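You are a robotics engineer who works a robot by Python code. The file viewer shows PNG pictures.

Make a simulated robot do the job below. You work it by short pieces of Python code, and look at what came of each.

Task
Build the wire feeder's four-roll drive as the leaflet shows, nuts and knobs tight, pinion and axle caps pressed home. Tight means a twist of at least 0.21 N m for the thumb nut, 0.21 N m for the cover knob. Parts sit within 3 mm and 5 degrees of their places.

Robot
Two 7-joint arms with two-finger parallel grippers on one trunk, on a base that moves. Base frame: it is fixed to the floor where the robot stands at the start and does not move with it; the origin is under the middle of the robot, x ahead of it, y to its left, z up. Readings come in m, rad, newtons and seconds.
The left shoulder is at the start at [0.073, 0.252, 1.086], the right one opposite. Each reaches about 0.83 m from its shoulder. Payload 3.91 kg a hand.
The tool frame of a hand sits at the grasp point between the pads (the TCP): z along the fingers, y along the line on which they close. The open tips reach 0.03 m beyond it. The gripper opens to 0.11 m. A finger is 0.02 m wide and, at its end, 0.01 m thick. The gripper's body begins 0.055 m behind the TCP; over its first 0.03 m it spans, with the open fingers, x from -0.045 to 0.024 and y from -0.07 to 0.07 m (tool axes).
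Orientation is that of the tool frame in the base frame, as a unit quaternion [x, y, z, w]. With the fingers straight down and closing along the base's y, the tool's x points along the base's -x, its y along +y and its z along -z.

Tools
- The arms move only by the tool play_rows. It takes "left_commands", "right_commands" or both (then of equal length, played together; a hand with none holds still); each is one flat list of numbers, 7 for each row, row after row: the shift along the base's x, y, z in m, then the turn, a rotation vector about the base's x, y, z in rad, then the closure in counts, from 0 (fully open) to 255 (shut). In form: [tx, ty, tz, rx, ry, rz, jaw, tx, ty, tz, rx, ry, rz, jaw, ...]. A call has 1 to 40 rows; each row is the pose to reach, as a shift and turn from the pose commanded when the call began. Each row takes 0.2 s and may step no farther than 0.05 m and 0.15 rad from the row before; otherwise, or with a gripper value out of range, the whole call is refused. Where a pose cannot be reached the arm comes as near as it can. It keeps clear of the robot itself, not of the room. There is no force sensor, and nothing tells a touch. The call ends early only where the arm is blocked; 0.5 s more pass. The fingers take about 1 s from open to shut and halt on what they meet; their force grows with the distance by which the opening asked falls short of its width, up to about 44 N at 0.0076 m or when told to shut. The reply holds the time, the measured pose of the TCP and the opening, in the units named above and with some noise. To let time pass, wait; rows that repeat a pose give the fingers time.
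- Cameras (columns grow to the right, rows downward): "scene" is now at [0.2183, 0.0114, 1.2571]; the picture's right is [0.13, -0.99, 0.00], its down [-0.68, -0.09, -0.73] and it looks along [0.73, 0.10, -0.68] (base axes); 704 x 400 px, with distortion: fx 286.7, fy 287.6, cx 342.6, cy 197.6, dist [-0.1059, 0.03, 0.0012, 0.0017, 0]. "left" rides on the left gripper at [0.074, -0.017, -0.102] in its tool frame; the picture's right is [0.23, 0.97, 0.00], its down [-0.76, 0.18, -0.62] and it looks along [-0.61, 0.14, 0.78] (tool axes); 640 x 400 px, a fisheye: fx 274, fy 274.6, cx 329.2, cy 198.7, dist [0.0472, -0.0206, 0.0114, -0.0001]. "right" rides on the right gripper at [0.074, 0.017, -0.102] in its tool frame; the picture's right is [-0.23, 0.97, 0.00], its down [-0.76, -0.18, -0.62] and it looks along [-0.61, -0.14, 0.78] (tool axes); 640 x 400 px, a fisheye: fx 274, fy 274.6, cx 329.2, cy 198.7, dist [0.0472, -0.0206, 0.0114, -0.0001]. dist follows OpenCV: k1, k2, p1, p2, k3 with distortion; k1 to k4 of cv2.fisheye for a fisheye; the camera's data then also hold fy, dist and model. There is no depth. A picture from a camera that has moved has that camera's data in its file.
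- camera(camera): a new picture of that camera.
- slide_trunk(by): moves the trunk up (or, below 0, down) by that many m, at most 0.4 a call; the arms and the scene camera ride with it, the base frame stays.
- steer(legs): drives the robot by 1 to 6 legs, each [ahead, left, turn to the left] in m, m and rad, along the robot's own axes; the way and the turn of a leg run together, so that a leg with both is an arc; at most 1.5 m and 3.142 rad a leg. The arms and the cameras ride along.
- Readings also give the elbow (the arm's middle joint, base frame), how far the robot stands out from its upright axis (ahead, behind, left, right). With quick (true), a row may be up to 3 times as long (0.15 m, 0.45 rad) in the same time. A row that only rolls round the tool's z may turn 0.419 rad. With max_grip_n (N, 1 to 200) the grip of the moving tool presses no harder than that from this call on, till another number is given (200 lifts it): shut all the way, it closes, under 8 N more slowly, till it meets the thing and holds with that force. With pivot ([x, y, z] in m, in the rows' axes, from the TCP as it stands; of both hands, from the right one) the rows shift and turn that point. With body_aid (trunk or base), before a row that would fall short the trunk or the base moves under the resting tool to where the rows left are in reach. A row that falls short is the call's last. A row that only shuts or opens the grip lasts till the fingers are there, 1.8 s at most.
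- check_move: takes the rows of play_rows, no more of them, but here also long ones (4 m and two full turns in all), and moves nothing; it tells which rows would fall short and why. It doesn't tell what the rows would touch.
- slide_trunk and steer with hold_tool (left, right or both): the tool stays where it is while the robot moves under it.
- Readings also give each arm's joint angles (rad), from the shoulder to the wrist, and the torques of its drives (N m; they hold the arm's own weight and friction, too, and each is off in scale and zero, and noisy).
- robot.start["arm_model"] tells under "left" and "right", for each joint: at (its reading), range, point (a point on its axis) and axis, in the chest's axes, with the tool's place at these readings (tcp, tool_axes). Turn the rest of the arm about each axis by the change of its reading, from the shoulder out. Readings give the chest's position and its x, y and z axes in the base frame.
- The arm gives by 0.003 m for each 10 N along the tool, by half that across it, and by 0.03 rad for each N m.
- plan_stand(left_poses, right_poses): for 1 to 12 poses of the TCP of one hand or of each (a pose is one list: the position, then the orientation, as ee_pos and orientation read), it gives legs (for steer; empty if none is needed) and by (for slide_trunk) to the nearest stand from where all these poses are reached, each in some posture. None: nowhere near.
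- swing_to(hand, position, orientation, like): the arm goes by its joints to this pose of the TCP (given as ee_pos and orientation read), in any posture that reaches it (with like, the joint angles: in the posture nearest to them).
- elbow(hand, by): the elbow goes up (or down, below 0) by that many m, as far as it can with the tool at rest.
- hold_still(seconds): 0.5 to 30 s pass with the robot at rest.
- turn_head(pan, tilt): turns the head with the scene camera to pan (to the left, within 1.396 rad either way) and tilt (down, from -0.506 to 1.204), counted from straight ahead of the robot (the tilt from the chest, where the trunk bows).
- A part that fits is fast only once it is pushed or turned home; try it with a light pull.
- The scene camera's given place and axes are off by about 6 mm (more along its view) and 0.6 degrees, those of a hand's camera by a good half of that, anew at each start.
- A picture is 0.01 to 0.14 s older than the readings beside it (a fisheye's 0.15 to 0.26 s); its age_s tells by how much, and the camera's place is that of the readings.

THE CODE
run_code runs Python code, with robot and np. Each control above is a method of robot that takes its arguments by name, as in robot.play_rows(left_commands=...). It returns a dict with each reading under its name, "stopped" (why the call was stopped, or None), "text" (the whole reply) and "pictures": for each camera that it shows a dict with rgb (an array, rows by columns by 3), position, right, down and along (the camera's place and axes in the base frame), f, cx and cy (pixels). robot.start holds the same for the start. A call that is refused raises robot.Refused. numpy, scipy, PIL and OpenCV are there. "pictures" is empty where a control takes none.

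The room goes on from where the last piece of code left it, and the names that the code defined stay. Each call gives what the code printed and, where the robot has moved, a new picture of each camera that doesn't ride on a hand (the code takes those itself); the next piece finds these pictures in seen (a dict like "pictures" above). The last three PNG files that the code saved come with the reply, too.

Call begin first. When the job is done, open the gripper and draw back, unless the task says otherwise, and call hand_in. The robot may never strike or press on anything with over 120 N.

Request:
begin()

```text
The code runs in /workdir/runs/start0.
clock: 0.0
left_ee_pos: [0.3602, 0.0662, 1.1851]
left_orientation: [0.001, 1.0, 0.0, -0.001]
left_finger_gap: 0.1101
left_joint angles: [2.604, 0.374, -1.211, 1.789, 2.185, -1.943, 1.623]
left_joint torques: [13.86, -0.11, 5.11, -3.4, -0.23, 0.08, -0.01]
left_elbow: [0.3489, 0.3479, 1.2491]
right_ee_pos: [0.3821, -0.2027, 1.119]
right_orientation: [-0.001, 1.0, 0.0, 0.0]
right_finger_gap: 0.1099
right_joint angles: [2.377, 0.785, -1.134, 2.051, -1.072, 2.011, -1.719]
right_joint torques: [13.82, -1.76, 5.9, -2.04, -0.01, -0.05, -0.09]
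right_elbow: [0.3129, -0.4674, 1.1662]
trunk travel left (down, up): [-0.35, 0.164]
robot x, y, heading: [-0.0043, 0.0008, 0.002]
stands out: [0.432, 0.306, 0.414, 0.542]
chest position: [0.056, 0.0005, 1.0956]
chest axes: [[0.8595, 0.0, -0.5112], [0.0, 1.0, 0.0], [0.5112, 0.0, 0.8595]]
head pan, tilt: [0.131, 0.75]
at 0 s; pictures: scene
```

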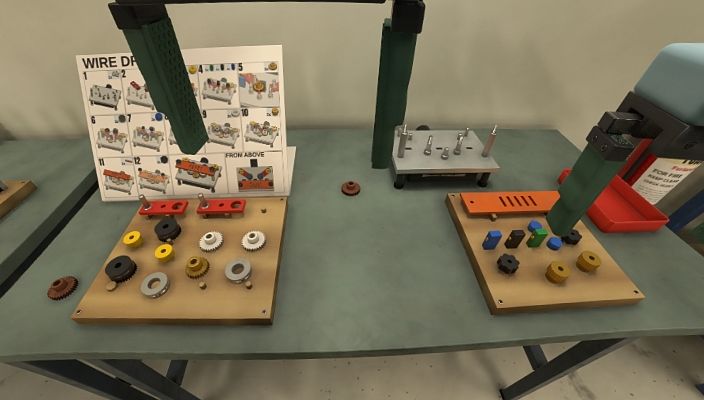

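```python
import json
from PIL import Image
print(robot.start.keys())
print(robot.start['text'])
print(robot.start['arm_model'])
for c in ['scene','left','right']:
    r=robot.camera(camera=c)
    p=r['pictures'][c]
    print({k:v for k,v in p.items() if k!='rgb'})
    im=Image.fromarray(p['rgb']); im=im.resize((im.width*2,im.height*2),Image.LANCZOS); im.save(f'{c}.png')
print(r)
```

```text
dict_keys(['stopped', 'text', 'clock', 'left_ee_pos', 'left_orientation', 'left_finger_gap', 'left_joint angles', 'left_joint torques', 'left_elbow', 'right_ee_pos', 'right_orientation', 'right_finger_gap', 'right_joint angles', 'right_joint torques', 'right_elbow', 'trunk travel left (down, up)', 'robot x, y, heading', 'stands out', 'chest position', 'chest axes', 'head pan, tilt', 'pictures', 'arm_model'])
clock: 0.0
left_ee_pos: [0.3602, 0.0662, 1.1851]
left_orientation: [0.001, 1.0, 0.0, -0.001]
left_finger_gap: 0.1101
left_joint angles: [2.604, 0.374, -1.211, 1.789, 2.185, -1.943, 1.623]
left_joint torques: [13.86, -0.11, 5.11, -3.4, -0.23, 0.08, -0.01]
left_elbow: [0.3489, 0.3479, 1.2491]
right_ee_pos: [0.3821, -0.2027, 1.119]
right_orientation: [-0.001, 1.0, 0.0, 0.0]
right_finger_gap: 0.1099
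right_joint angles: [2.377, 0.785, -1.134, 2.051, -1.072, 2.011, -1.719]
right_joint torques: [13.82, -1.76, 5.9, -2.04, -0.01, -0.05, -0.09]
right_elbow: [0.3129, -0.4674, 1.1662]
trunk travel left (down, up): [-0.35, 0.164]
robot x, y, heading: [-0.0043, 0.0008, 0.002]
stands out: [0.432, 0.306, 0.414, 0.542]
chest position: [0.056, 0.0005, 1.0956]
chest axes: [[0.8595, 0.0, -0.5112], [0.0, 1.0, 0.0], [0.5112, 0.0, 0.8595]]
head pan, tilt: [0.131, 0.75]
{'left': {'at': [2.60368, 0.37263, -1.21091, 1.78949, 2.18463, -1.94325, 1.62333], 'range': [[-1.15192, 2.96706], [-0.40143, 2.56563], [-2.56563, 2.56563], [0.03491, 2.51327], [-2.86234, 2.86234], [-2.00713, 2.00713], [-3.00197, 3.00197]], 'point': [[0.02, 0.182, 0.0], [0.02, 0.252, 0.0], [0.0676, 0.2884, 0.0799], [0.175, 0.347, 0.2804], [0.1657, 0.2606, 0.3352], [0.118, 0.0664, 0.3955], [0.146, 0.0663, 0.3482]], 'axis': [[0.0, -1.0, 0.0], [-0.8588, 0.0, 0.5124], [-0.4772, -0.3641, -0.7998], [0.8694, -0.3281, -0.3694], [0.2283, 0.9299, -0.2884], [-0.859, 0.0529, -0.5093], [-0.51, 0.0006, 0.8602]], 'slides': [False, False, False, False, False, False, False], 'tcp': [0.2149, 0.0663, 0.232], 'tool_axes': [[-0.8602, 0.0004, -0.51], [0.0006, 1.0, -0.0003], [0.51, -0.0006, -0.8602]]}, 'right': {'at': [2.37679, 0.78557, -1.13534, 2.05076, -1.07128, 2.00992, -1.71915], 'range': [[-1.15192, 2.96706], [-0.40143, 2.56563], [-2.56563, 2.56563], [0.03491, 2.51327], [-2.86234, 2.86234], [-2.00713, 2.00713], [-3.00197, 3.00197]], 'point': [[0.02, -0.182, 0.0], [0.02, -0.252, 0.0], [0.0689, -0.3226, 0.0509], [0.1871, -0.4681, 0.1924], [0.192, -0.3901, 0.2591], [0.1706, -0.2031, 0.3498], [0.1988, -0.2031, 0.3025]], 'axis': [[0.0, -1.0, 0.0], [0.7216, 0.0, -0.6923], [0.4895, -0.7072, 0.5102], [-0.8608, -0.2983, 0.4124], [-0.1023, 0.8951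, 0.434], [-0.85, 0.148, -0.5055], [0.5112, 0.0001, -0.8595]], 'slides': [False, False, False, False, False, False, False], 'tcp': [0.2678, -0.2031, 0.1865], 'tool_axes': [[-0.8595, 0.0001, -0.5112], [0.0001, 1.0, 0.0001], [0.5112, 0.0001, -0.8595]]}}
{'position': array([0.2183, 0.0114, 1.2571]), 'right': array([ 0.1309, -0.9914,  0.    ]), 'down': array([-0.6761, -0.0893, -0.7314]), 'along': array([ 0.7251,  0.0957, -0.682 ]), 'f': 286.7, 'cx': 342.6, 'cy': 197.6, 'fy': 287.6, 'dist': array([-0.1059,  0.03  ,  0.0012,  0.0017,  0.    ]), 'model': 'radial', 'age_s': 0.031}
{'position': array([0.2866, 0.05  , 1.2859]), 'right': array([-2.270e-01,  9.739e-01,  6.000e-04]), 'down': array([0.7628, 0.1774, 0.6219]), 'along': array([ 0.6055,  0.1417, -0.7832]), 'f': 274.0, 'cx': 329.2, 'cy': 198.7, 'fy': 274.6, 'dist': array([ 0.0472, -0.0206,  0.0114, -0.0001]), 'model': 'fisheye', 'age_s': 0.164}
{'position': array([ 0.3085, -0.1858,  1.2213]), 'right': array([2.282e-01, 9.736e-01, 1.000e-04]), 'down': array([ 0.7621, -0.1786,  0.6224]), 'along': array([ 0.606 , -0.142 , -0.7827]), 'f': 274.0, 'cx': 329.2, 'cy': 198.7, 'fy': 274.6, 'dist': array([ 0.0472, -0.0206,  0.0114, -0.0001]), 'model': 'fisheye', 'age_s': 0.243}
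{'stopped': None, 'text': 'taken', 'taken': '', 'pictures': {'right': {'position': array([ 0.3085, -0.1858,  1.2213]), 'right': array([2.282e-01, 9.736e-01, 1.000e-04]), 'down': array([ 0.7621, -0.1786,  0.6224]), 'along': array([ 0.606 , -0.142 , -0.7827]), 'f': 274.0, 'cx': 329.2, 'cy': 198.7, 'fy': 274.6, 'dist': array([ 0.0472, -0.0206,  0.0114, -0.0001]), 'model': 'fisheye', 'age_s': 0.243, 'rgb': array([[[0, 0, 1],
        [0, 0, 0],
        [1, 1, 0],
        ...,
        [0, 0, 0],
        [0, 0, 0],
        [0, 1, 0]],

       [[1, 1, 2],
        [0, 1, 1],
        [0, 0, 0],
        ...,
        [0, 0, 0],
        [0, 0, 0],
        [0, 1, 0]],

       [[0, 1, 1],
        [0, 1, 1],
        [0, 0, 0],
        ...,
        [0, 0, 0],
        [0, 0, 0],
        [0, 0, 0]],

       ...,

       [[0, 0, 0],
        [0, 0, 0],
        [0, 0, 0],
        ...,
        [0, 0, 0],
        [0, 0, 1],
        [0, 0, 0]],

       [[0, 0, 0],
        [0, 0, 0],
        [1, 1, 0],
        ...,
        [0, 0, 0],
        [0, 0, 0],
        [0, 0, 1]],

       [[0, 0, 0],
        [0, 1, 0],
        [0, 1, 0],
        ...,
        [0, 0, 0],
        [1, 1, 1],
        [0, 0, 0]]], shape=(400, 640, 3), dtype=uint8)}}}
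at 0 s; pictures: scene.png, left.png, right.png
```

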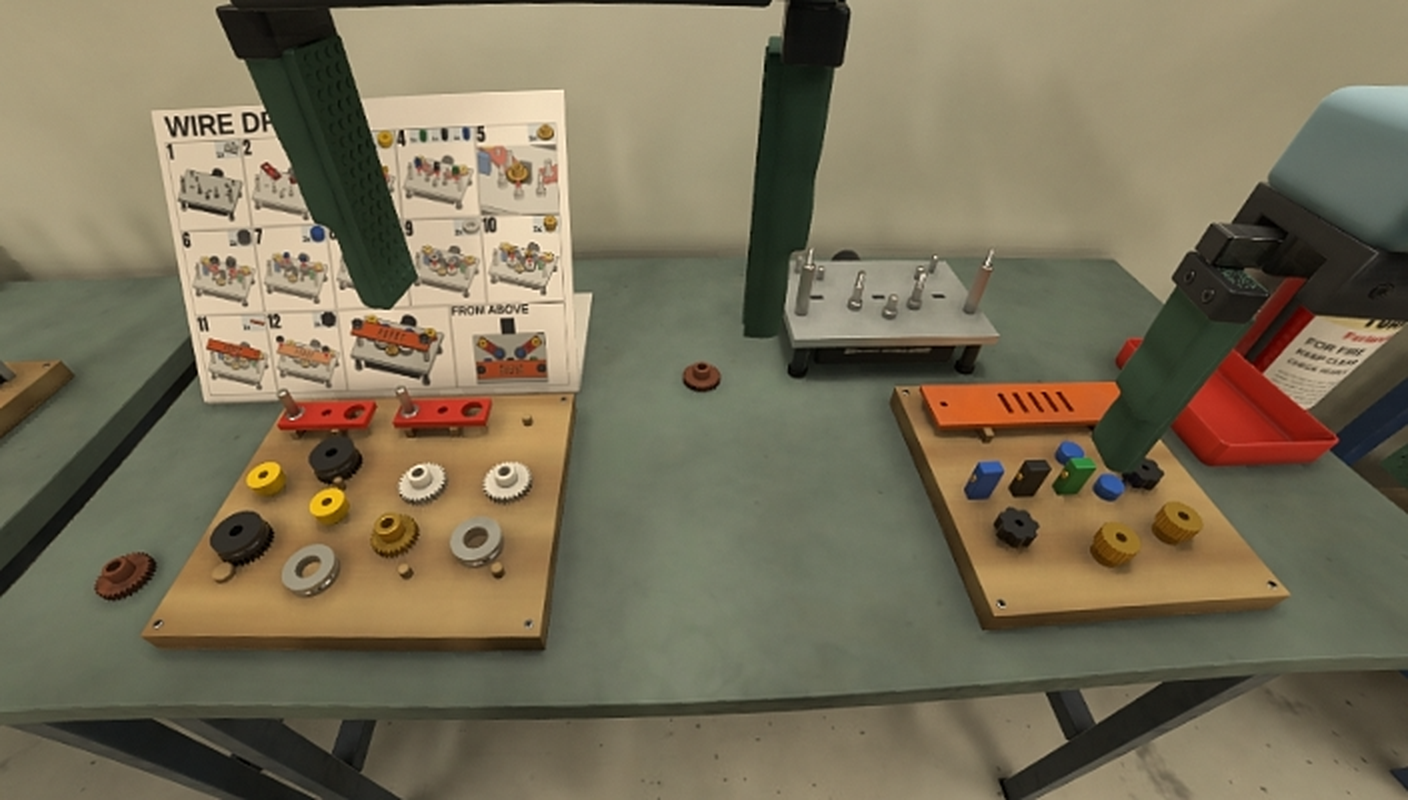

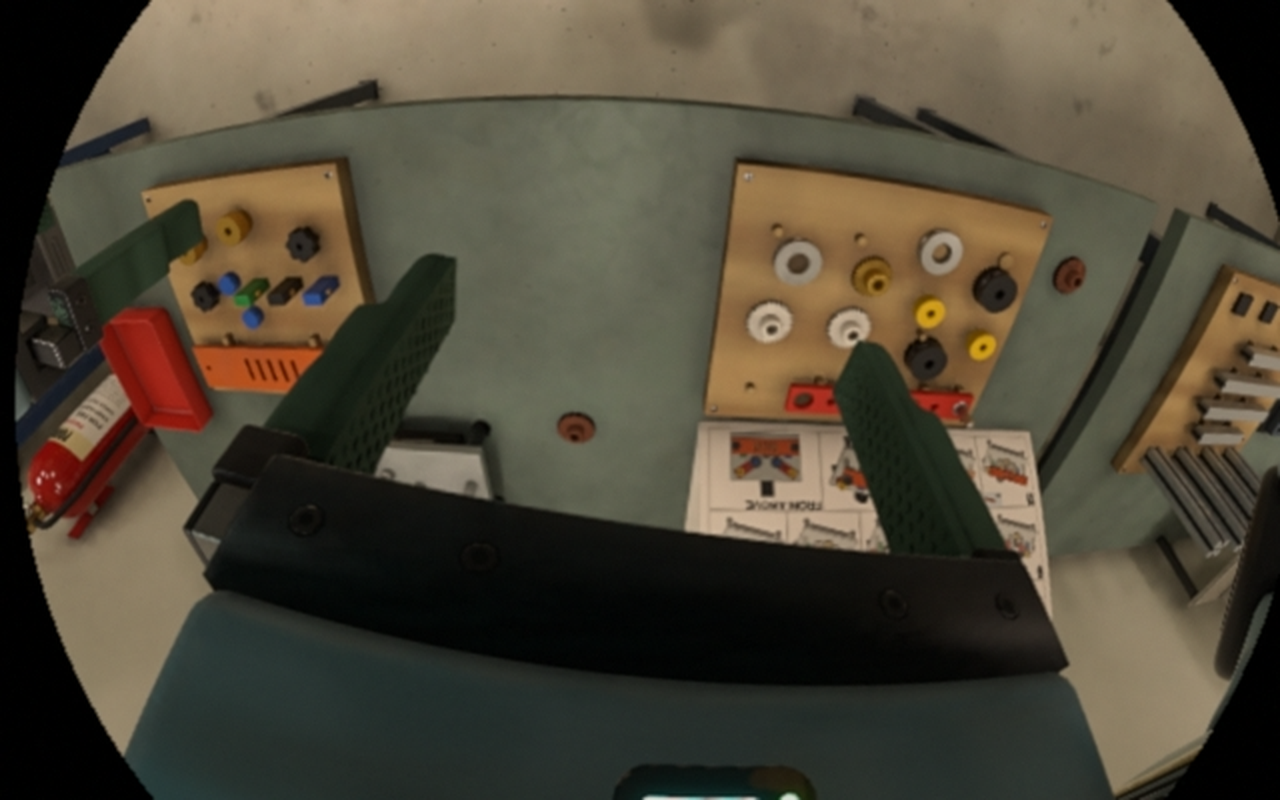

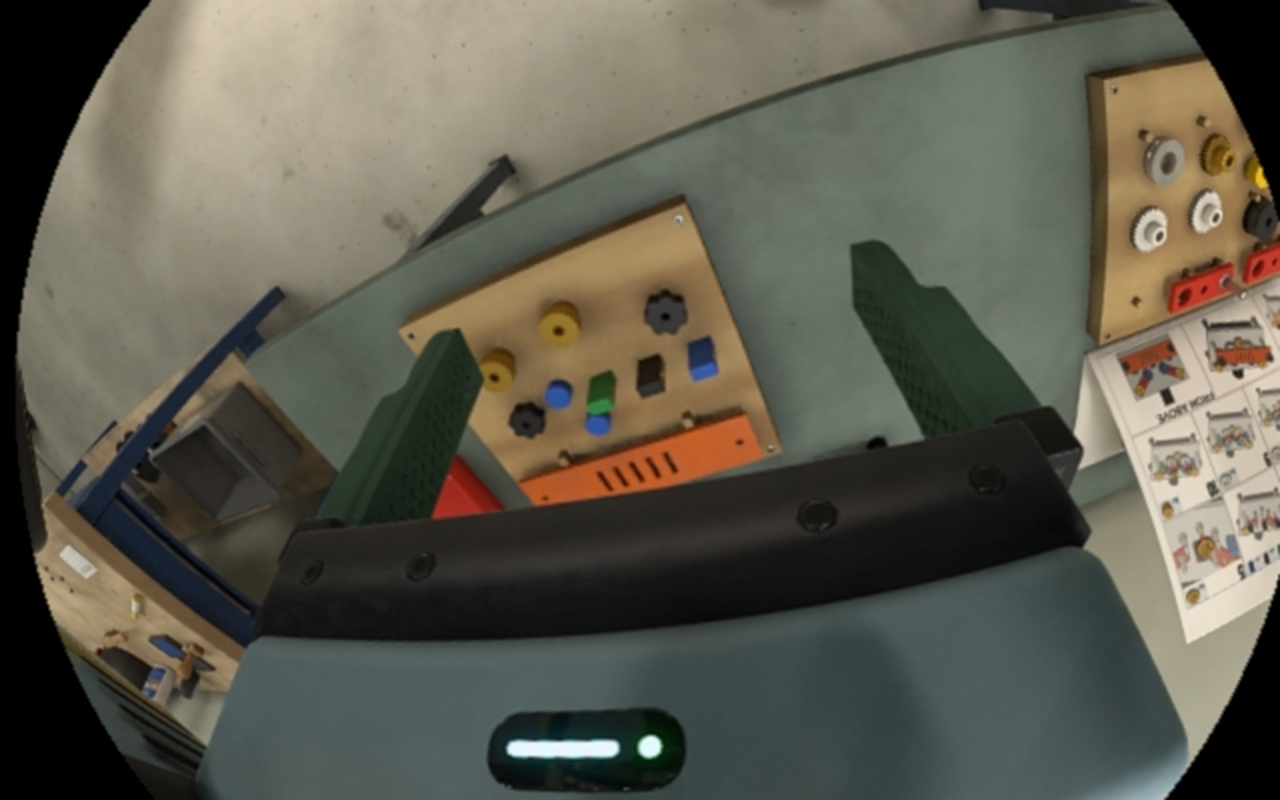

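```python
import cv2, time
from scipy.spatial.transform import Rotation as Rot
from PIL import Image, ImageDraw
np.set_printoptions(precision=4, suppress=True, linewidth=160)
def camR(p): 
    M=np.array([p['right'],p['down'],p['along']]).T
    U,S,Vt=np.linalg.svd(M); return U@Vt
def Kof(p): return np.array([[p['f'],0,p['cx']],[0,p['fy'],p['cy']],[0,0,1.]])
def rays(p,uv):
    uv=np.array(uv,float).reshape(-1,1,2)
    if p['model']=='fisheye':
        x=(uv[:,0,0]-p['cx'])/p['f']; y=(uv[:,0,1]-p['cy'])/p['fy']
        td=np.hypot(x,y); th=td.copy(); k=p['dist']
        for _ in range(20):
            f=th*(1+k[0]*th**2+k[1]*th**4+k[2]*th**6+k[3]*th**8)-td
            df=1+3*k[0]*th**2+5*k[1]*th**4+7*k[2]*th**6+9*k[3]*th**8
            th-=f/df
        s=np.sin(th)/np.maximum(td,1e-12)
        d=np.stack([x*s,y*s,np.cos(th)],1)
    else:
        n=cv2.undistortPointsIter(uv,Kof(p),np.array(p['dist']),None,None,(cv2.TERM_CRITERIA_COUNT|cv2.TERM_CRITERIA_EPS,50,1e-9))[:,0]
        d=np.c_[n,np.ones(len(n))]; d/=np.linalg.norm(d,axis=1)[:,None]
    return d@camR(p).T
def proj(p,X):
    X=np.array(X,float).reshape(-1,3)
    c=(X-p['position'])@camR(p)
    if p['model']=='fisheye':
        r=np.hypot(c[:,0],c[:,1]); th=np.arctan2(r,c[:,2]); k=p['dist']
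        td=th*(1+k[0]*th**2+k[1]*th**4+k[2]*th**6+k[3]*th**8)
        s=td/np.maximum(r,1e-12)
        return np.stack([p['cx']+p['f']*c[:,0]*s,p['cy']+p['fy']*c[:,1]*s],1)
    else:
        x=c[:,0]/c[:,2]; y=c[:,1]/c[:,2]; k1,k2,p1,p2,k3=p['dist']; r2=x*x+y*y
        a=1+k1*r2+k2*r2**2+k3*r2**3
        xd=x*a+2*p1*x*y+p2*(r2+2*x*x); yd=y*a+p1*(r2+2*y*y)+2*p2*x*y
        return np.stack([p['cx']+p['f']*xd,p['cy']+p['fy']*yd],1)
def onz(p,uv,z):
    d=rays(p,uv); t=(z-p['position'][2])/d[:,2]
    r=p['position']+d*t[:,None]
    return r[0] if len(r)==1 else r
def tri(obs):
    A=np.zeros((3,3)); b=np.zeros(3)
    for p,uv in obs:
        d=rays(p,uv)[0]; M=np.eye(3)-np.outer(d,d); A+=M; b+=M@p['position']
    X=np.linalg.solve(A,b)
    return X,[np.round(proj(p,X)[0]-uv,1) for p,uv in obs]
def snap(c): return robot.camera(camera=c)['pictures'][c]
def save(p,name,s=2,box=None,rot=False):
    im=Image.fromarray(p['rgb'] if isinstance(p,dict) else p)
    if box: im=im.crop(box)
    im=im.resize((int(im.width*s),int(im.height*s)),Image.BICUBIC)
    if rot: im=im.rotate(180)
    im.save(name+'.png')
S0=snap('scene');L0=snap('left');R0=snap('right')
print(tri([(S0,(351,188)),(L0,(288,213))]))
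print(tri([(S0,(264,312)),(L0,(374,88)),(R0,(557,45))]))
print(tri([(S0,(500.5,302)),(L0,(164,87.5)),(R0,(339.5,109.5))]))
print(tri([(S0,(79,312)),(L0,(521.5,112))]))
print(tri([(S0,(635.5,292)),(L0,(74,100)),(R0,(205.5,168))]))
print(tri([(S0,(282,45)),(R0,(594,320))]))
print(tri([(S0,(289,196)),(L0,(349,211)),(R0,(543,177))]))
```

```text
(array([0.669 , 0.0525, 0.8632]), [array([ 0.3, -0.1]), array([ 0.3, -0.1])])
(array([0.3842, 0.1465, 0.8593]), [array([1.1, 1.3]), array([ 0.7, -0. ]), array([0.7, 1.2])])
(array([ 0.4432, -0.2012,  0.8587]), [array([1.7, 1.1]), array([ 0.9, -0.8]), array([1.1, 2. ])])
(array([0.3341, 0.4175, 0.8723]), [array([ 0.7, -0.1]), array([ 0.4, -0.1])])
(array([ 0.4857, -0.4375,  0.8542]), [array([3.7, 1.3]), array([ 1.1, -0.7]), array([1.4, 1.7])])
(array([0.7949, 0.2074, 1.1041]), [array([0. , 1.2]), array([0.3, 1.1])])
(array([0.652 , 0.1824, 0.8394]), [array([1.3, 0.2]), array([ 1.4, -0.9]), array([0.4, 1.2])])
at 0 s; pictures: none, as the robot has not moved
```

```python
ST={'last':robot.start}
JAW={'left':0,'right':0}
def upd(r):
    if 'left_ee_pos' in r: ST['last']=r
    if r.get('stopped'): print('STOPPED:',r['stopped'])
    return r
def pose(h):
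    r=ST['last']; return np.array(r[h+'_ee_pos']),Rot.from_quat(r[h+'_orientation'])
def gap(h): return ST['last'][h+'_finger_gap']
RD=Rot.from_quat([0,1,0,0])
def Rdown(yaw=0,pitch=0):  # degrees; pitch>0 swings the fingers forward (away from the camera side)
    return Rot.from_euler('z',yaw,degrees=True)*Rot.from_euler('y',-pitch,degrees=True)*RD
CMD={h:pose(h) for h in ('left','right')}
def mkrows(h,wps,step=0.04,rstep=0.13):
    p0,R0_=CMD[h]; pc,Rc=p0,R0_; rows=[]; j=JAW[h]
    for w in wps:
        p=pc if w[0] is None else np.array(w[0],float); R=Rc if (len(w)<2 or w[1] is None) else w[1]
        if len(w)>2 and w[2] is not None: j=w[2]
        dr=(R*Rc.inv()).as_rotvec()
        n=max(1,int(np.ceil(np.linalg.norm(p-pc)/step-1e-9)),int(np.ceil(np.linalg.norm(dr)/rstep-1e-9)))
        for i in range(1,n+1):
            rows.append((pc+(p-pc)*i/n,Rot.from_rotvec(dr*i/n)*Rc,j))
        pc,Rc=p,R
    return rows
def flat(h,rows):
    p0,R0_=CMD[h]; out=[]; prev=np.zeros(3)
    for p,R,j in rows:
        rv=(R*R0_.inv()).as_rotvec(); a=np.linalg.norm(rv)
        if a>1e-6:
            alt=rv-rv/a*2*np.pi
            if np.linalg.norm(alt-prev)<np.linalg.norm(rv-prev): rv=alt
        prev=rv
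        out+=[float(x) for x in (*(p-p0),*rv,j)]
    return out
def play(h,wps,step=0.04,rstep=0.13,**kw):
    rows=mkrows(h,wps,step,rstep)
    while rows:
        ch,rows=rows[:40],rows[40:]
        r=upd(robot.play_rows(**{h+'_commands':flat(h,ch)},**kw))
        JAW[h]=ch[-1][2]
        if r['stopped']:
            print(r['text']); CMD[h]=pose(h); return r
        CMD[h]=(ch[-1][0],ch[-1][1])
    return r
def go(h,p=None,R=None,j=None,**kw): return play(h,[(p,R,j)],**kw)
def check(h,wps):
    rows=mkrows(h,wps,0.1,0.3)
    return robot.check_move(**{h+'_commands':flat(h,rows)})['text']
def err(h):
    p,R=pose(h); return (p-CMD[h][0])*1000, np.degrees((R*CMD[h][1].inv()).as_rotvec())
CMD['left']=(np.array([0.3602,0.0662,1.1851]),RD); CMD['right']=(np.array([0.3821,-0.2027,1.119]),RD)
print(check('left',[([0.5,0.33,1.12],Rdown(10,40))]))
```

```text
every row is in reach
at 0 s; pictures: scene
```

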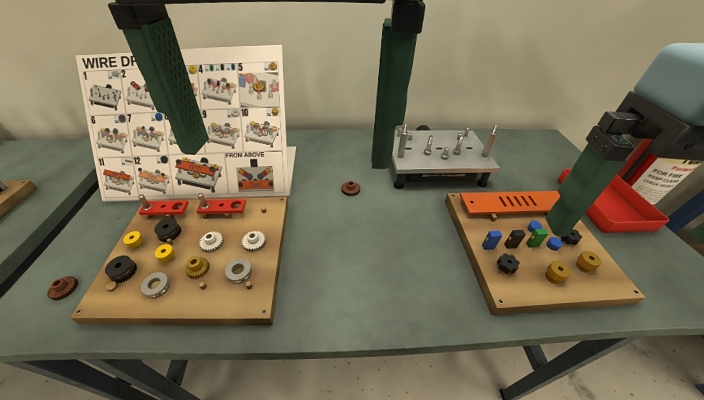

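```python
r=go('left',[0.52,0.33,1.12],Rdown(10,40)); print(r['text']); print(err('left'))
L1=snap('left'); save(L1,'l',2,rot=True)
```

```text
clock: 2.2
left_ee_pos: [0.5179, 0.3339, 1.119]
left_orientation: [-0.083, 0.937, 0.031, 0.339]
left_finger_gap: 0.1101
left_joint angles: [2.443, 1.133, -1.36, 2.077, 1.323, -1.637, 1.063]
left_joint torques: [12.84, -4.1, 6.35, -2.49, -0.76, 0.31, 0.08]
left_elbow: [0.2323, 0.5439, 1.1447]
right_ee_pos: [0.3822, -0.2032, 1.119]
right_orientation: [-0.001, 1.0, 0.0, 0.0]
right_finger_gap: 0.1099
right_joint angles: [2.384, 0.784, -1.133, 2.047, -1.066, 2.014, -1.717]
right_joint torques: [13.66, -2.15, 5.89, -1.96, -0.02, -0.07, -0.11]
right_elbow: [0.3137, -0.4701, 1.1668]
left joints allow a turn about the tool's z of: [4.014, -1.92]
trunk travel left (down, up): [-0.35, 0.164]
robot x, y, heading: [-0.0043, 0.0007, 0.002]
stands out: [0.555, 0.307, 0.611, 0.542]
chest position: [0.0559, 0.0, 1.0939]
chest axes: [[0.858, 0.0001, -0.5136], [0.0, 1.0, 0.0003], [0.5136, -0.0003, 0.858]]
head pan, tilt: [0.131, 0.75]
(array([-2.1,  3.9, -1. ]), array([0.0656, 0.2262, 0.1621]))
at 2 s; pictures: scene, l.png
```

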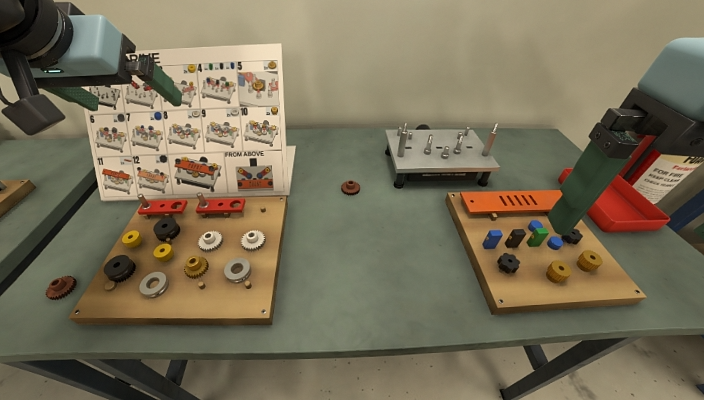

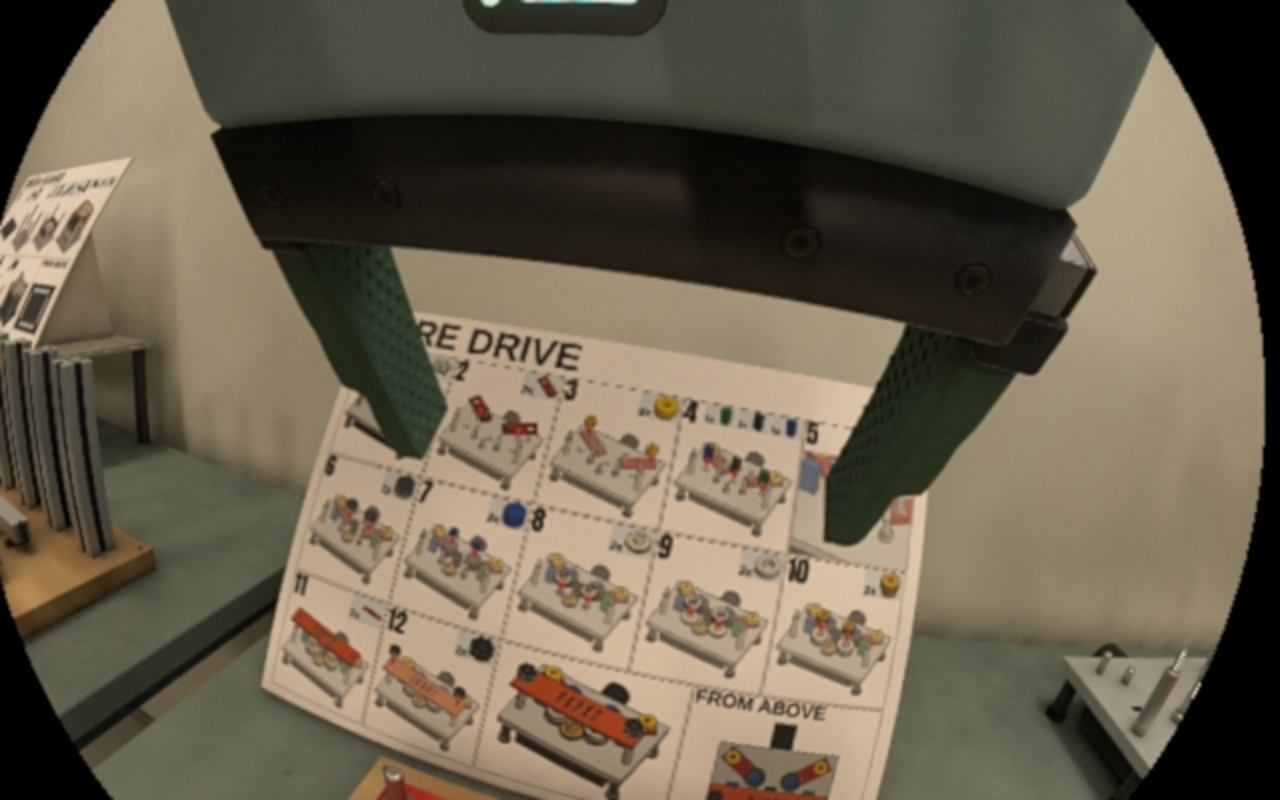

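```python
r=upd(robot.hold_still(seconds=0.5)); print(err('left'))
S1=snap('scene'); L1=snap('left')
def unrot(u,v,s=2): return (639.5-(u+0.5)/s, 399.5-(v+0.5)/s)
save(S1,'s',4,box=(60,30,320,220))
print(tri([(S0,(76,55.5)),(R0,(594,320))]))
print('BL',tri([(S1,(101.5,201)),(L1,unrot(262,686))]))
print('TR',tri([(S1,(282,43.5)),(R0,(594,320))]))
print('5 label',tri([(S1,(240.5,66.5)),(L1,unrot(812,433))]))
print('12 label',tri([(S1,(138,161)),(L1,unrot(397,621))]))
print('10 label',tri([(S1,(245,112)),(L1,unrot(797,571))]))
print('6 label',tri([(S1,(93.5,119.5)),(L1,unrot(331,470))]))
print('FROM',tri([(S1,(226,154.5)),(L1,unrot(697,696))]))
```

```text
(array([-2.3,  3.8, -0.9]), array([0.0656, 0.2262, 0.1621]))
(array([-0.4564, -0.8051,  1.4322]), [array([-5. , -9.3]), array([-1246.6,  -552.9])])
BL (array([0.5607, 0.575 , 0.8618]), [array([ 0.7, -0.3]), array([ 1. , -0.1])])
TR (array([0.7936, 0.2064, 1.1047]), [array([0. , 1.4]), array([0.4, 1.2])])
5 label (array([0.7509, 0.2809, 1.0753]), [array([0.1, 0.2]), array([0. , 0.2])])
12 label (array([0.6245, 0.4961, 0.925 ]), [array([-0.1,  0.1]), array([-0.1,  0.1])])
10 label (array([0.7088, 0.2708, 1.0001]), [array([0. , 0.3]), array([-0.1,  0.5])])
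6 label (array([0.6292, 0.5557, 1.0135]), [array([-0.1,  1.3]), array([-1. ,  1.7])])
FROM (array([0.6568, 0.3071, 0.9309]), [array([-0.1,  0.6]), array([-0.5,  1. ])])
at 3 s; pictures: scene, s.png
```

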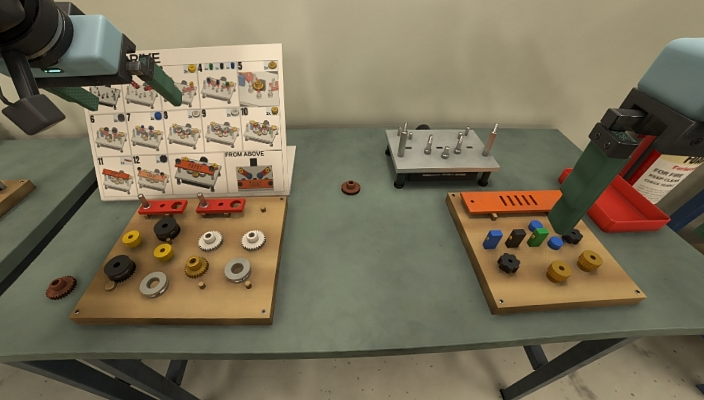

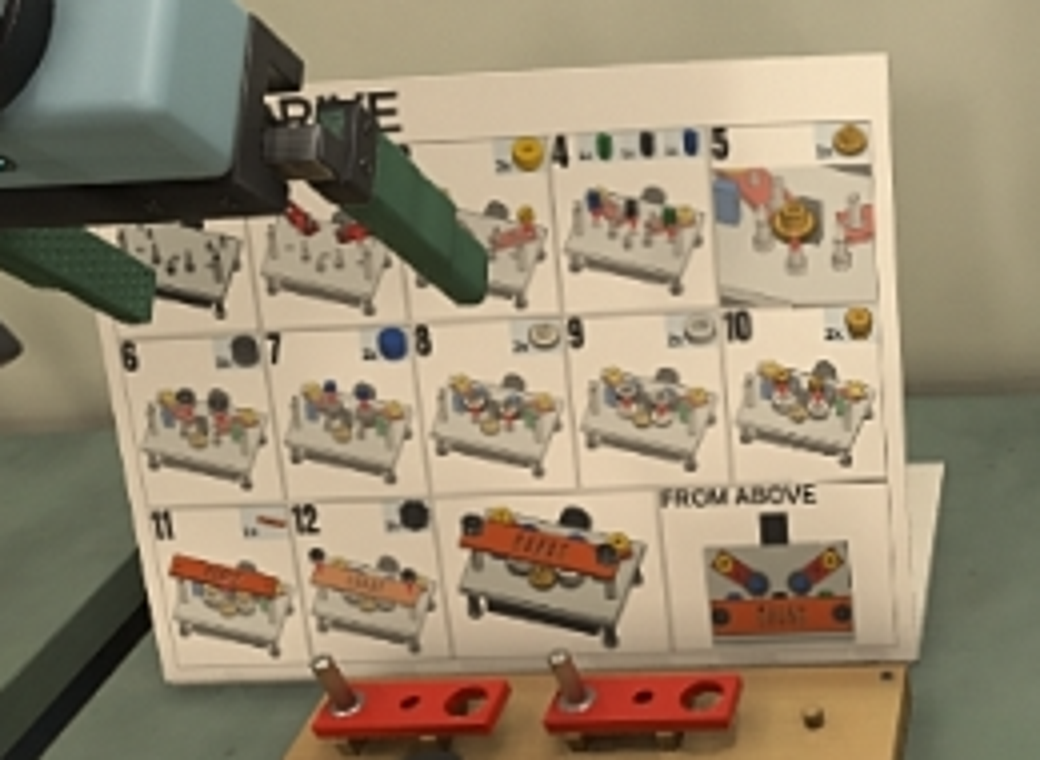

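```python
P=np.array([[0.5607,0.575,0.8618],[0.7936,0.2064,1.1047],[0.7509,0.2809,1.0753],[0.6245,0.4961,0.925],[0.7088,0.2708,1.0001],[0.6292,0.5557,1.0135],[0.6568,0.3071,0.9309],[0.652,0.1824,0.85]])
c=P.mean(0); U,S_,Vt=np.linalg.svd(P-c); n=Vt[2]*np.sign(Vt[2][2]); print(n,(P-c)@n)
eu=np.cross([0,0,1],n); eu/=np.linalg.norm(eu); ev=np.cross(n,eu); print(eu,ev)
LF=dict(c=c,n=n,eu=eu,ev=ev)
print(np.c_[(P-c)@eu,(P-c)@ev])
def rect(p,c,eu,ev,w,h,res):
    us=(np.arange(int(w/res))+0.5)*res-w/2; vs=h/2-(np.arange(int(h/res))+0.5)*res
    UU,VV=np.meshgrid(us,vs); X=np.array(c)+UU[...,None]*np.array(eu)+VV[...,None]*np.array(ev)
    uv=proj(p,X.reshape(-1,3)).reshape(len(vs),len(us),2).astype(np.float32)
    return cv2.remap(p['rgb'],uv[...,0],uv[...,1],cv2.INTER_CUBIC)
Image.fromarray(rect(L1,c,eu,ev,0.48,0.34,0.0004)).save('l.png')
```

```text
[-0.8554 -0.2288  0.4647] [-0.0044 -0.0065 -0.0006 -0.0116  0.0027  0.0119  0.0068  0.0018]
[ 0.2584 -0.966   0.    ] [0.4489 0.1201 0.8855]
[[-0.2372 -0.12  ]
 [ 0.1791  0.1553]
 [ 0.0961  0.1191]
 [-0.1444 -0.0449]
 [ 0.095   0.0324]
 [-0.2008  0.0427]
 [ 0.0465 -0.0479]
 [ 0.1657 -0.1366]]
at 3 s; pictures: l.png
```

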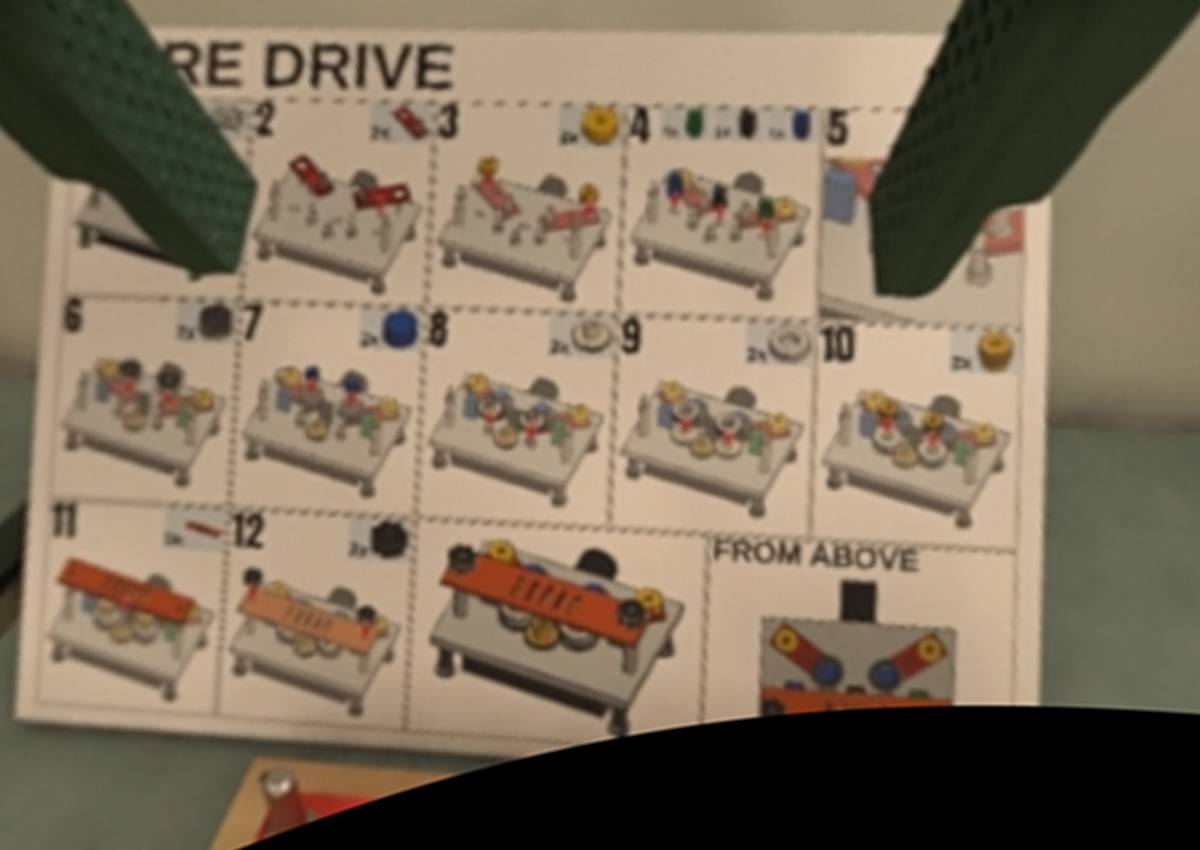

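```python
CAMT={'left':np.array([0.074,-0.017,-0.102]),'right':np.array([0.074,0.017,-0.102])}
def leafpose(u,v,clear):
    # tool orientation: view direction vt (tool) along -n
    R=Rdown(15,42)
    X=LF['c']+u*LF['eu']+v*LF['ev']
    tips=[R.apply([sx*0.01,sy*0.065,0.03]) for sx in(-1,1) for sy in(-1,1)]
    camo=R.apply(CAMT['left'])
    d=clear-min((t-camo)@LF['n'] for t in tips)
    return X+LF['n']*d-camo,R,d
LP=[]
for u,v in [(-0.17,0.07),(-0.06,0.07),(0.08,0.07)]:
    p,R,d=leafpose(u,v,0.045); print(p,d,check('left',[(p,R)]))
```

```text
[0.6049 0.535  1.0979] 0.1979686423071077 every row is in reach
[0.6333 0.4287 1.0979] 0.1979686423071077 every row is in reach
[0.6695 0.2934 1.0979] 0.1979686423071077 every row is in reach
at 3 s; pictures: scene
```

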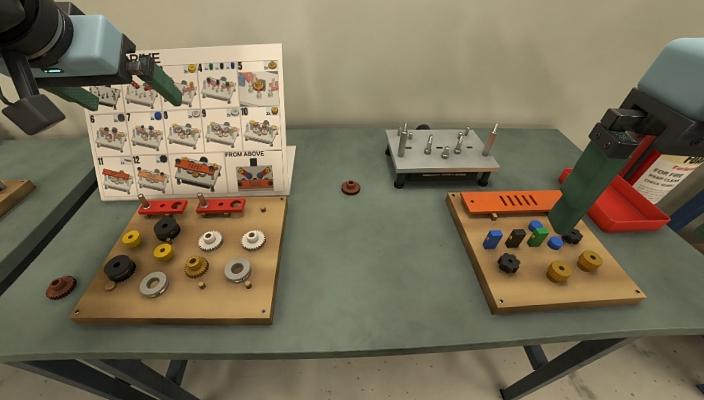

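```python
def wait(s=0.5): return upd(robot.hold_still(seconds=s))
for i,(u,v) in enumerate([(-0.15,0.07),(-0.02,0.07),(0.10,0.07)]):
    p,R,d=leafpose(u,v,0.045); go('left',p,R); wait(); print(err('left'))
    q=snap('left'); LP.append(q)
    Image.fromarray(rect(q,LF['c']+u*LF['eu']+(v-0.02)*LF['ev'],LF['eu'],LF['ev'],0.26,0.2,0.0002)).save(f'l{i}.png')
```

```text
(array([-3.9264, -0.5332, -0.5525]), array([0.0897, 0.2771, 0.0717]))
(array([0.682 , 2.9518, 1.1475]), array([ 0.0382,  0.1624, -0.0805]))
(array([-2.4256,  1.3765,  2.4475]), array([ 0.0382,  0.1624, -0.0805]))
at 8 s; pictures: scene, l0.png, l1.png, l2.png
```

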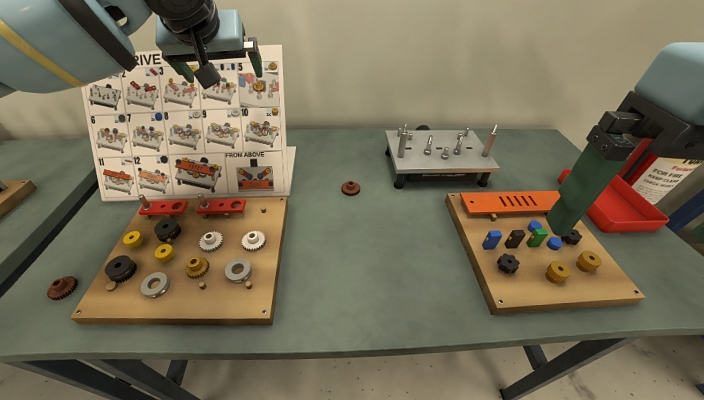

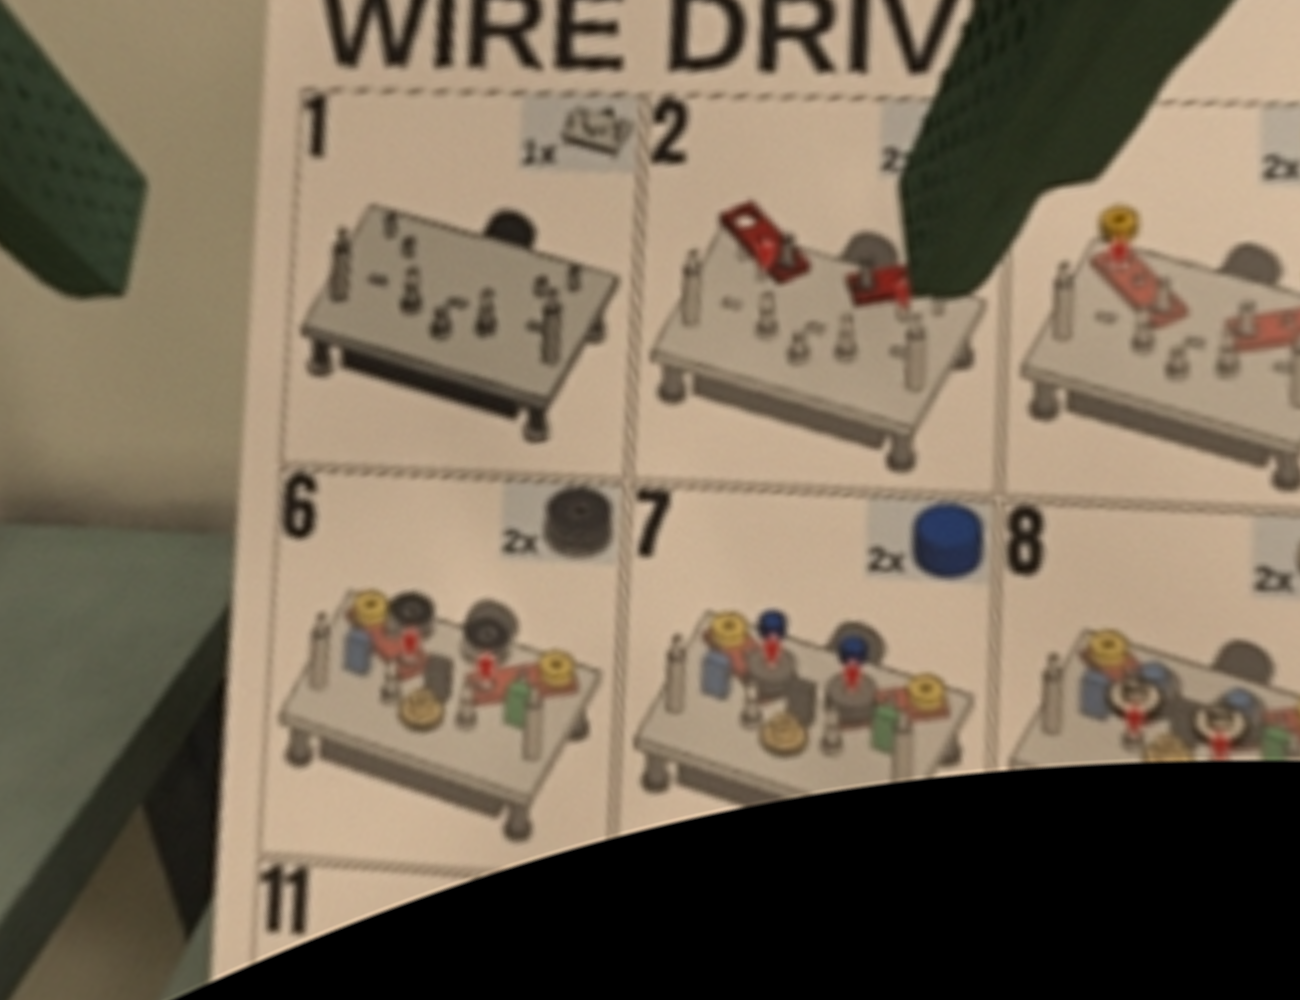

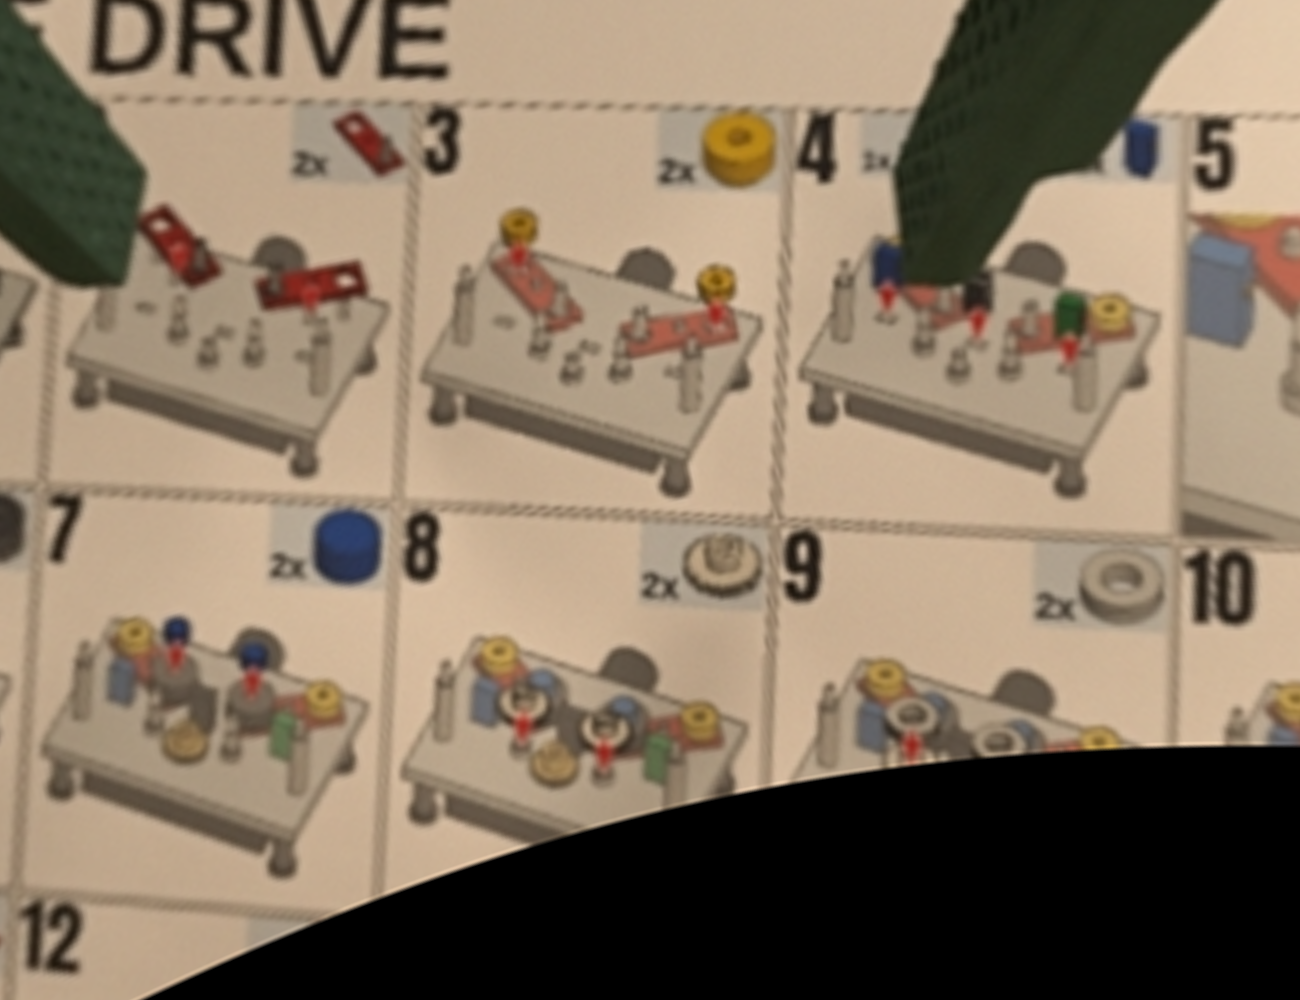

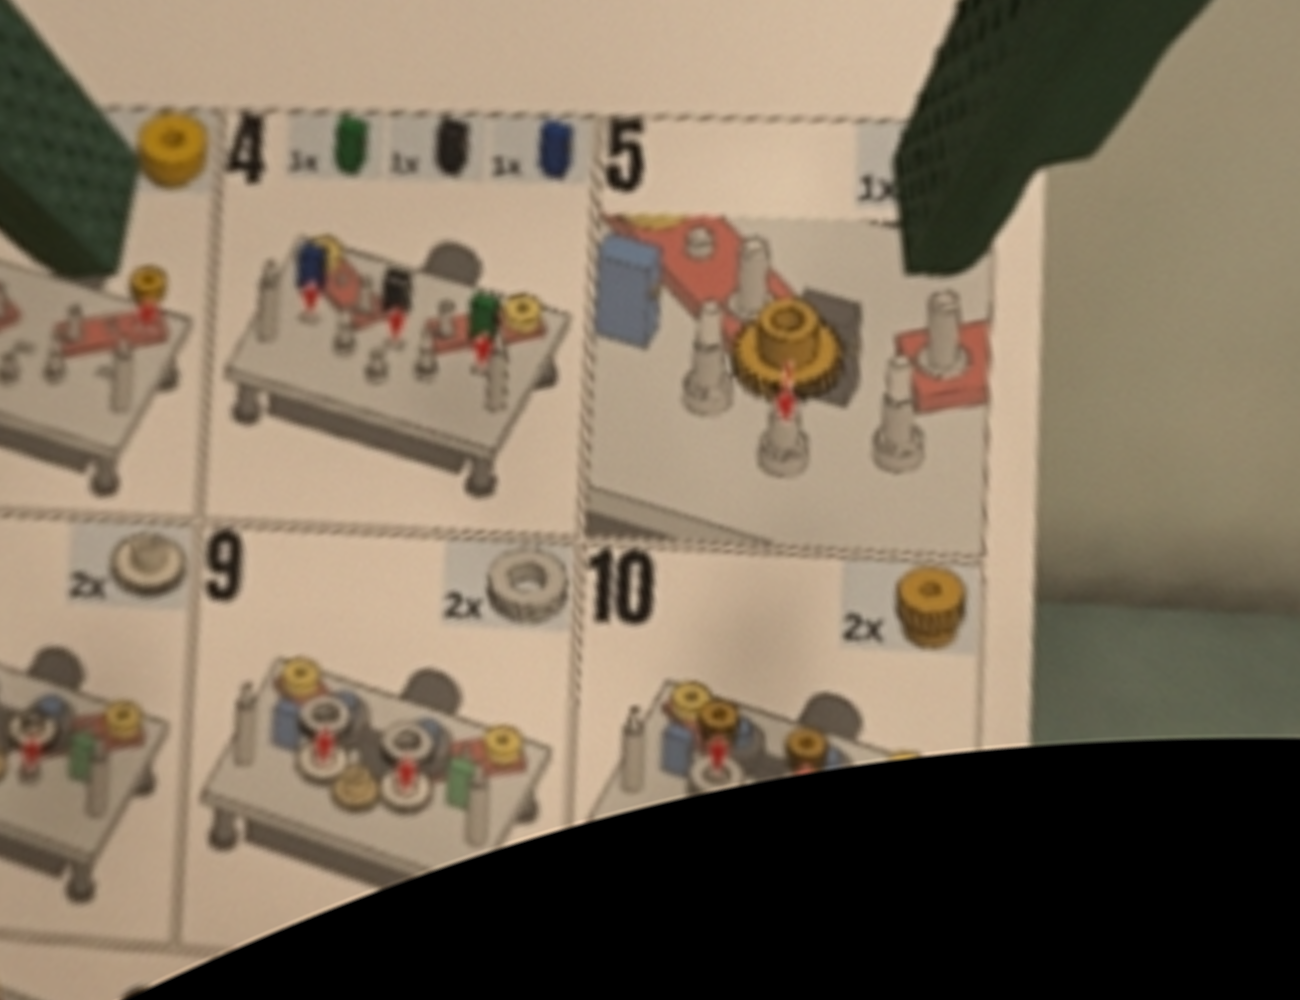

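```python
for i,(u,v) in enumerate([(0.10,-0.035),(-0.02,-0.035),(-0.15,-0.035)]):
    p,R,d=leafpose(u,v,0.04); print(p); go('left',p,R); wait(); print(err('left'))
    q=snap('left'); LP.append(q)
    Image.fromarray(rect(q,LF['c']+u*LF['eu']+(v+0.0)*LF['ev'],LF['eu'],LF['ev'],0.26,0.2,0.0002)).save(f'l{i}.png')
```

```text
[0.6318 0.2627 1.0026]
(array([-1.0685,  0.7399,  3.8463]), array([ 0.0243,  0.2686, -0.0751]))
[0.6008 0.3786 1.0026]
(array([-0.6609,  0.5153,  0.5463]), array([ 0.0243,  0.2686, -0.0751]))
[0.5672 0.5042 1.0026]
(array([-3.2694, -3.2698,  1.8463]), array([ 0.1304,  0.2825, -0.0344]))
at 13 s; pictures: scene, l0.png, l1.png, l2.png
```

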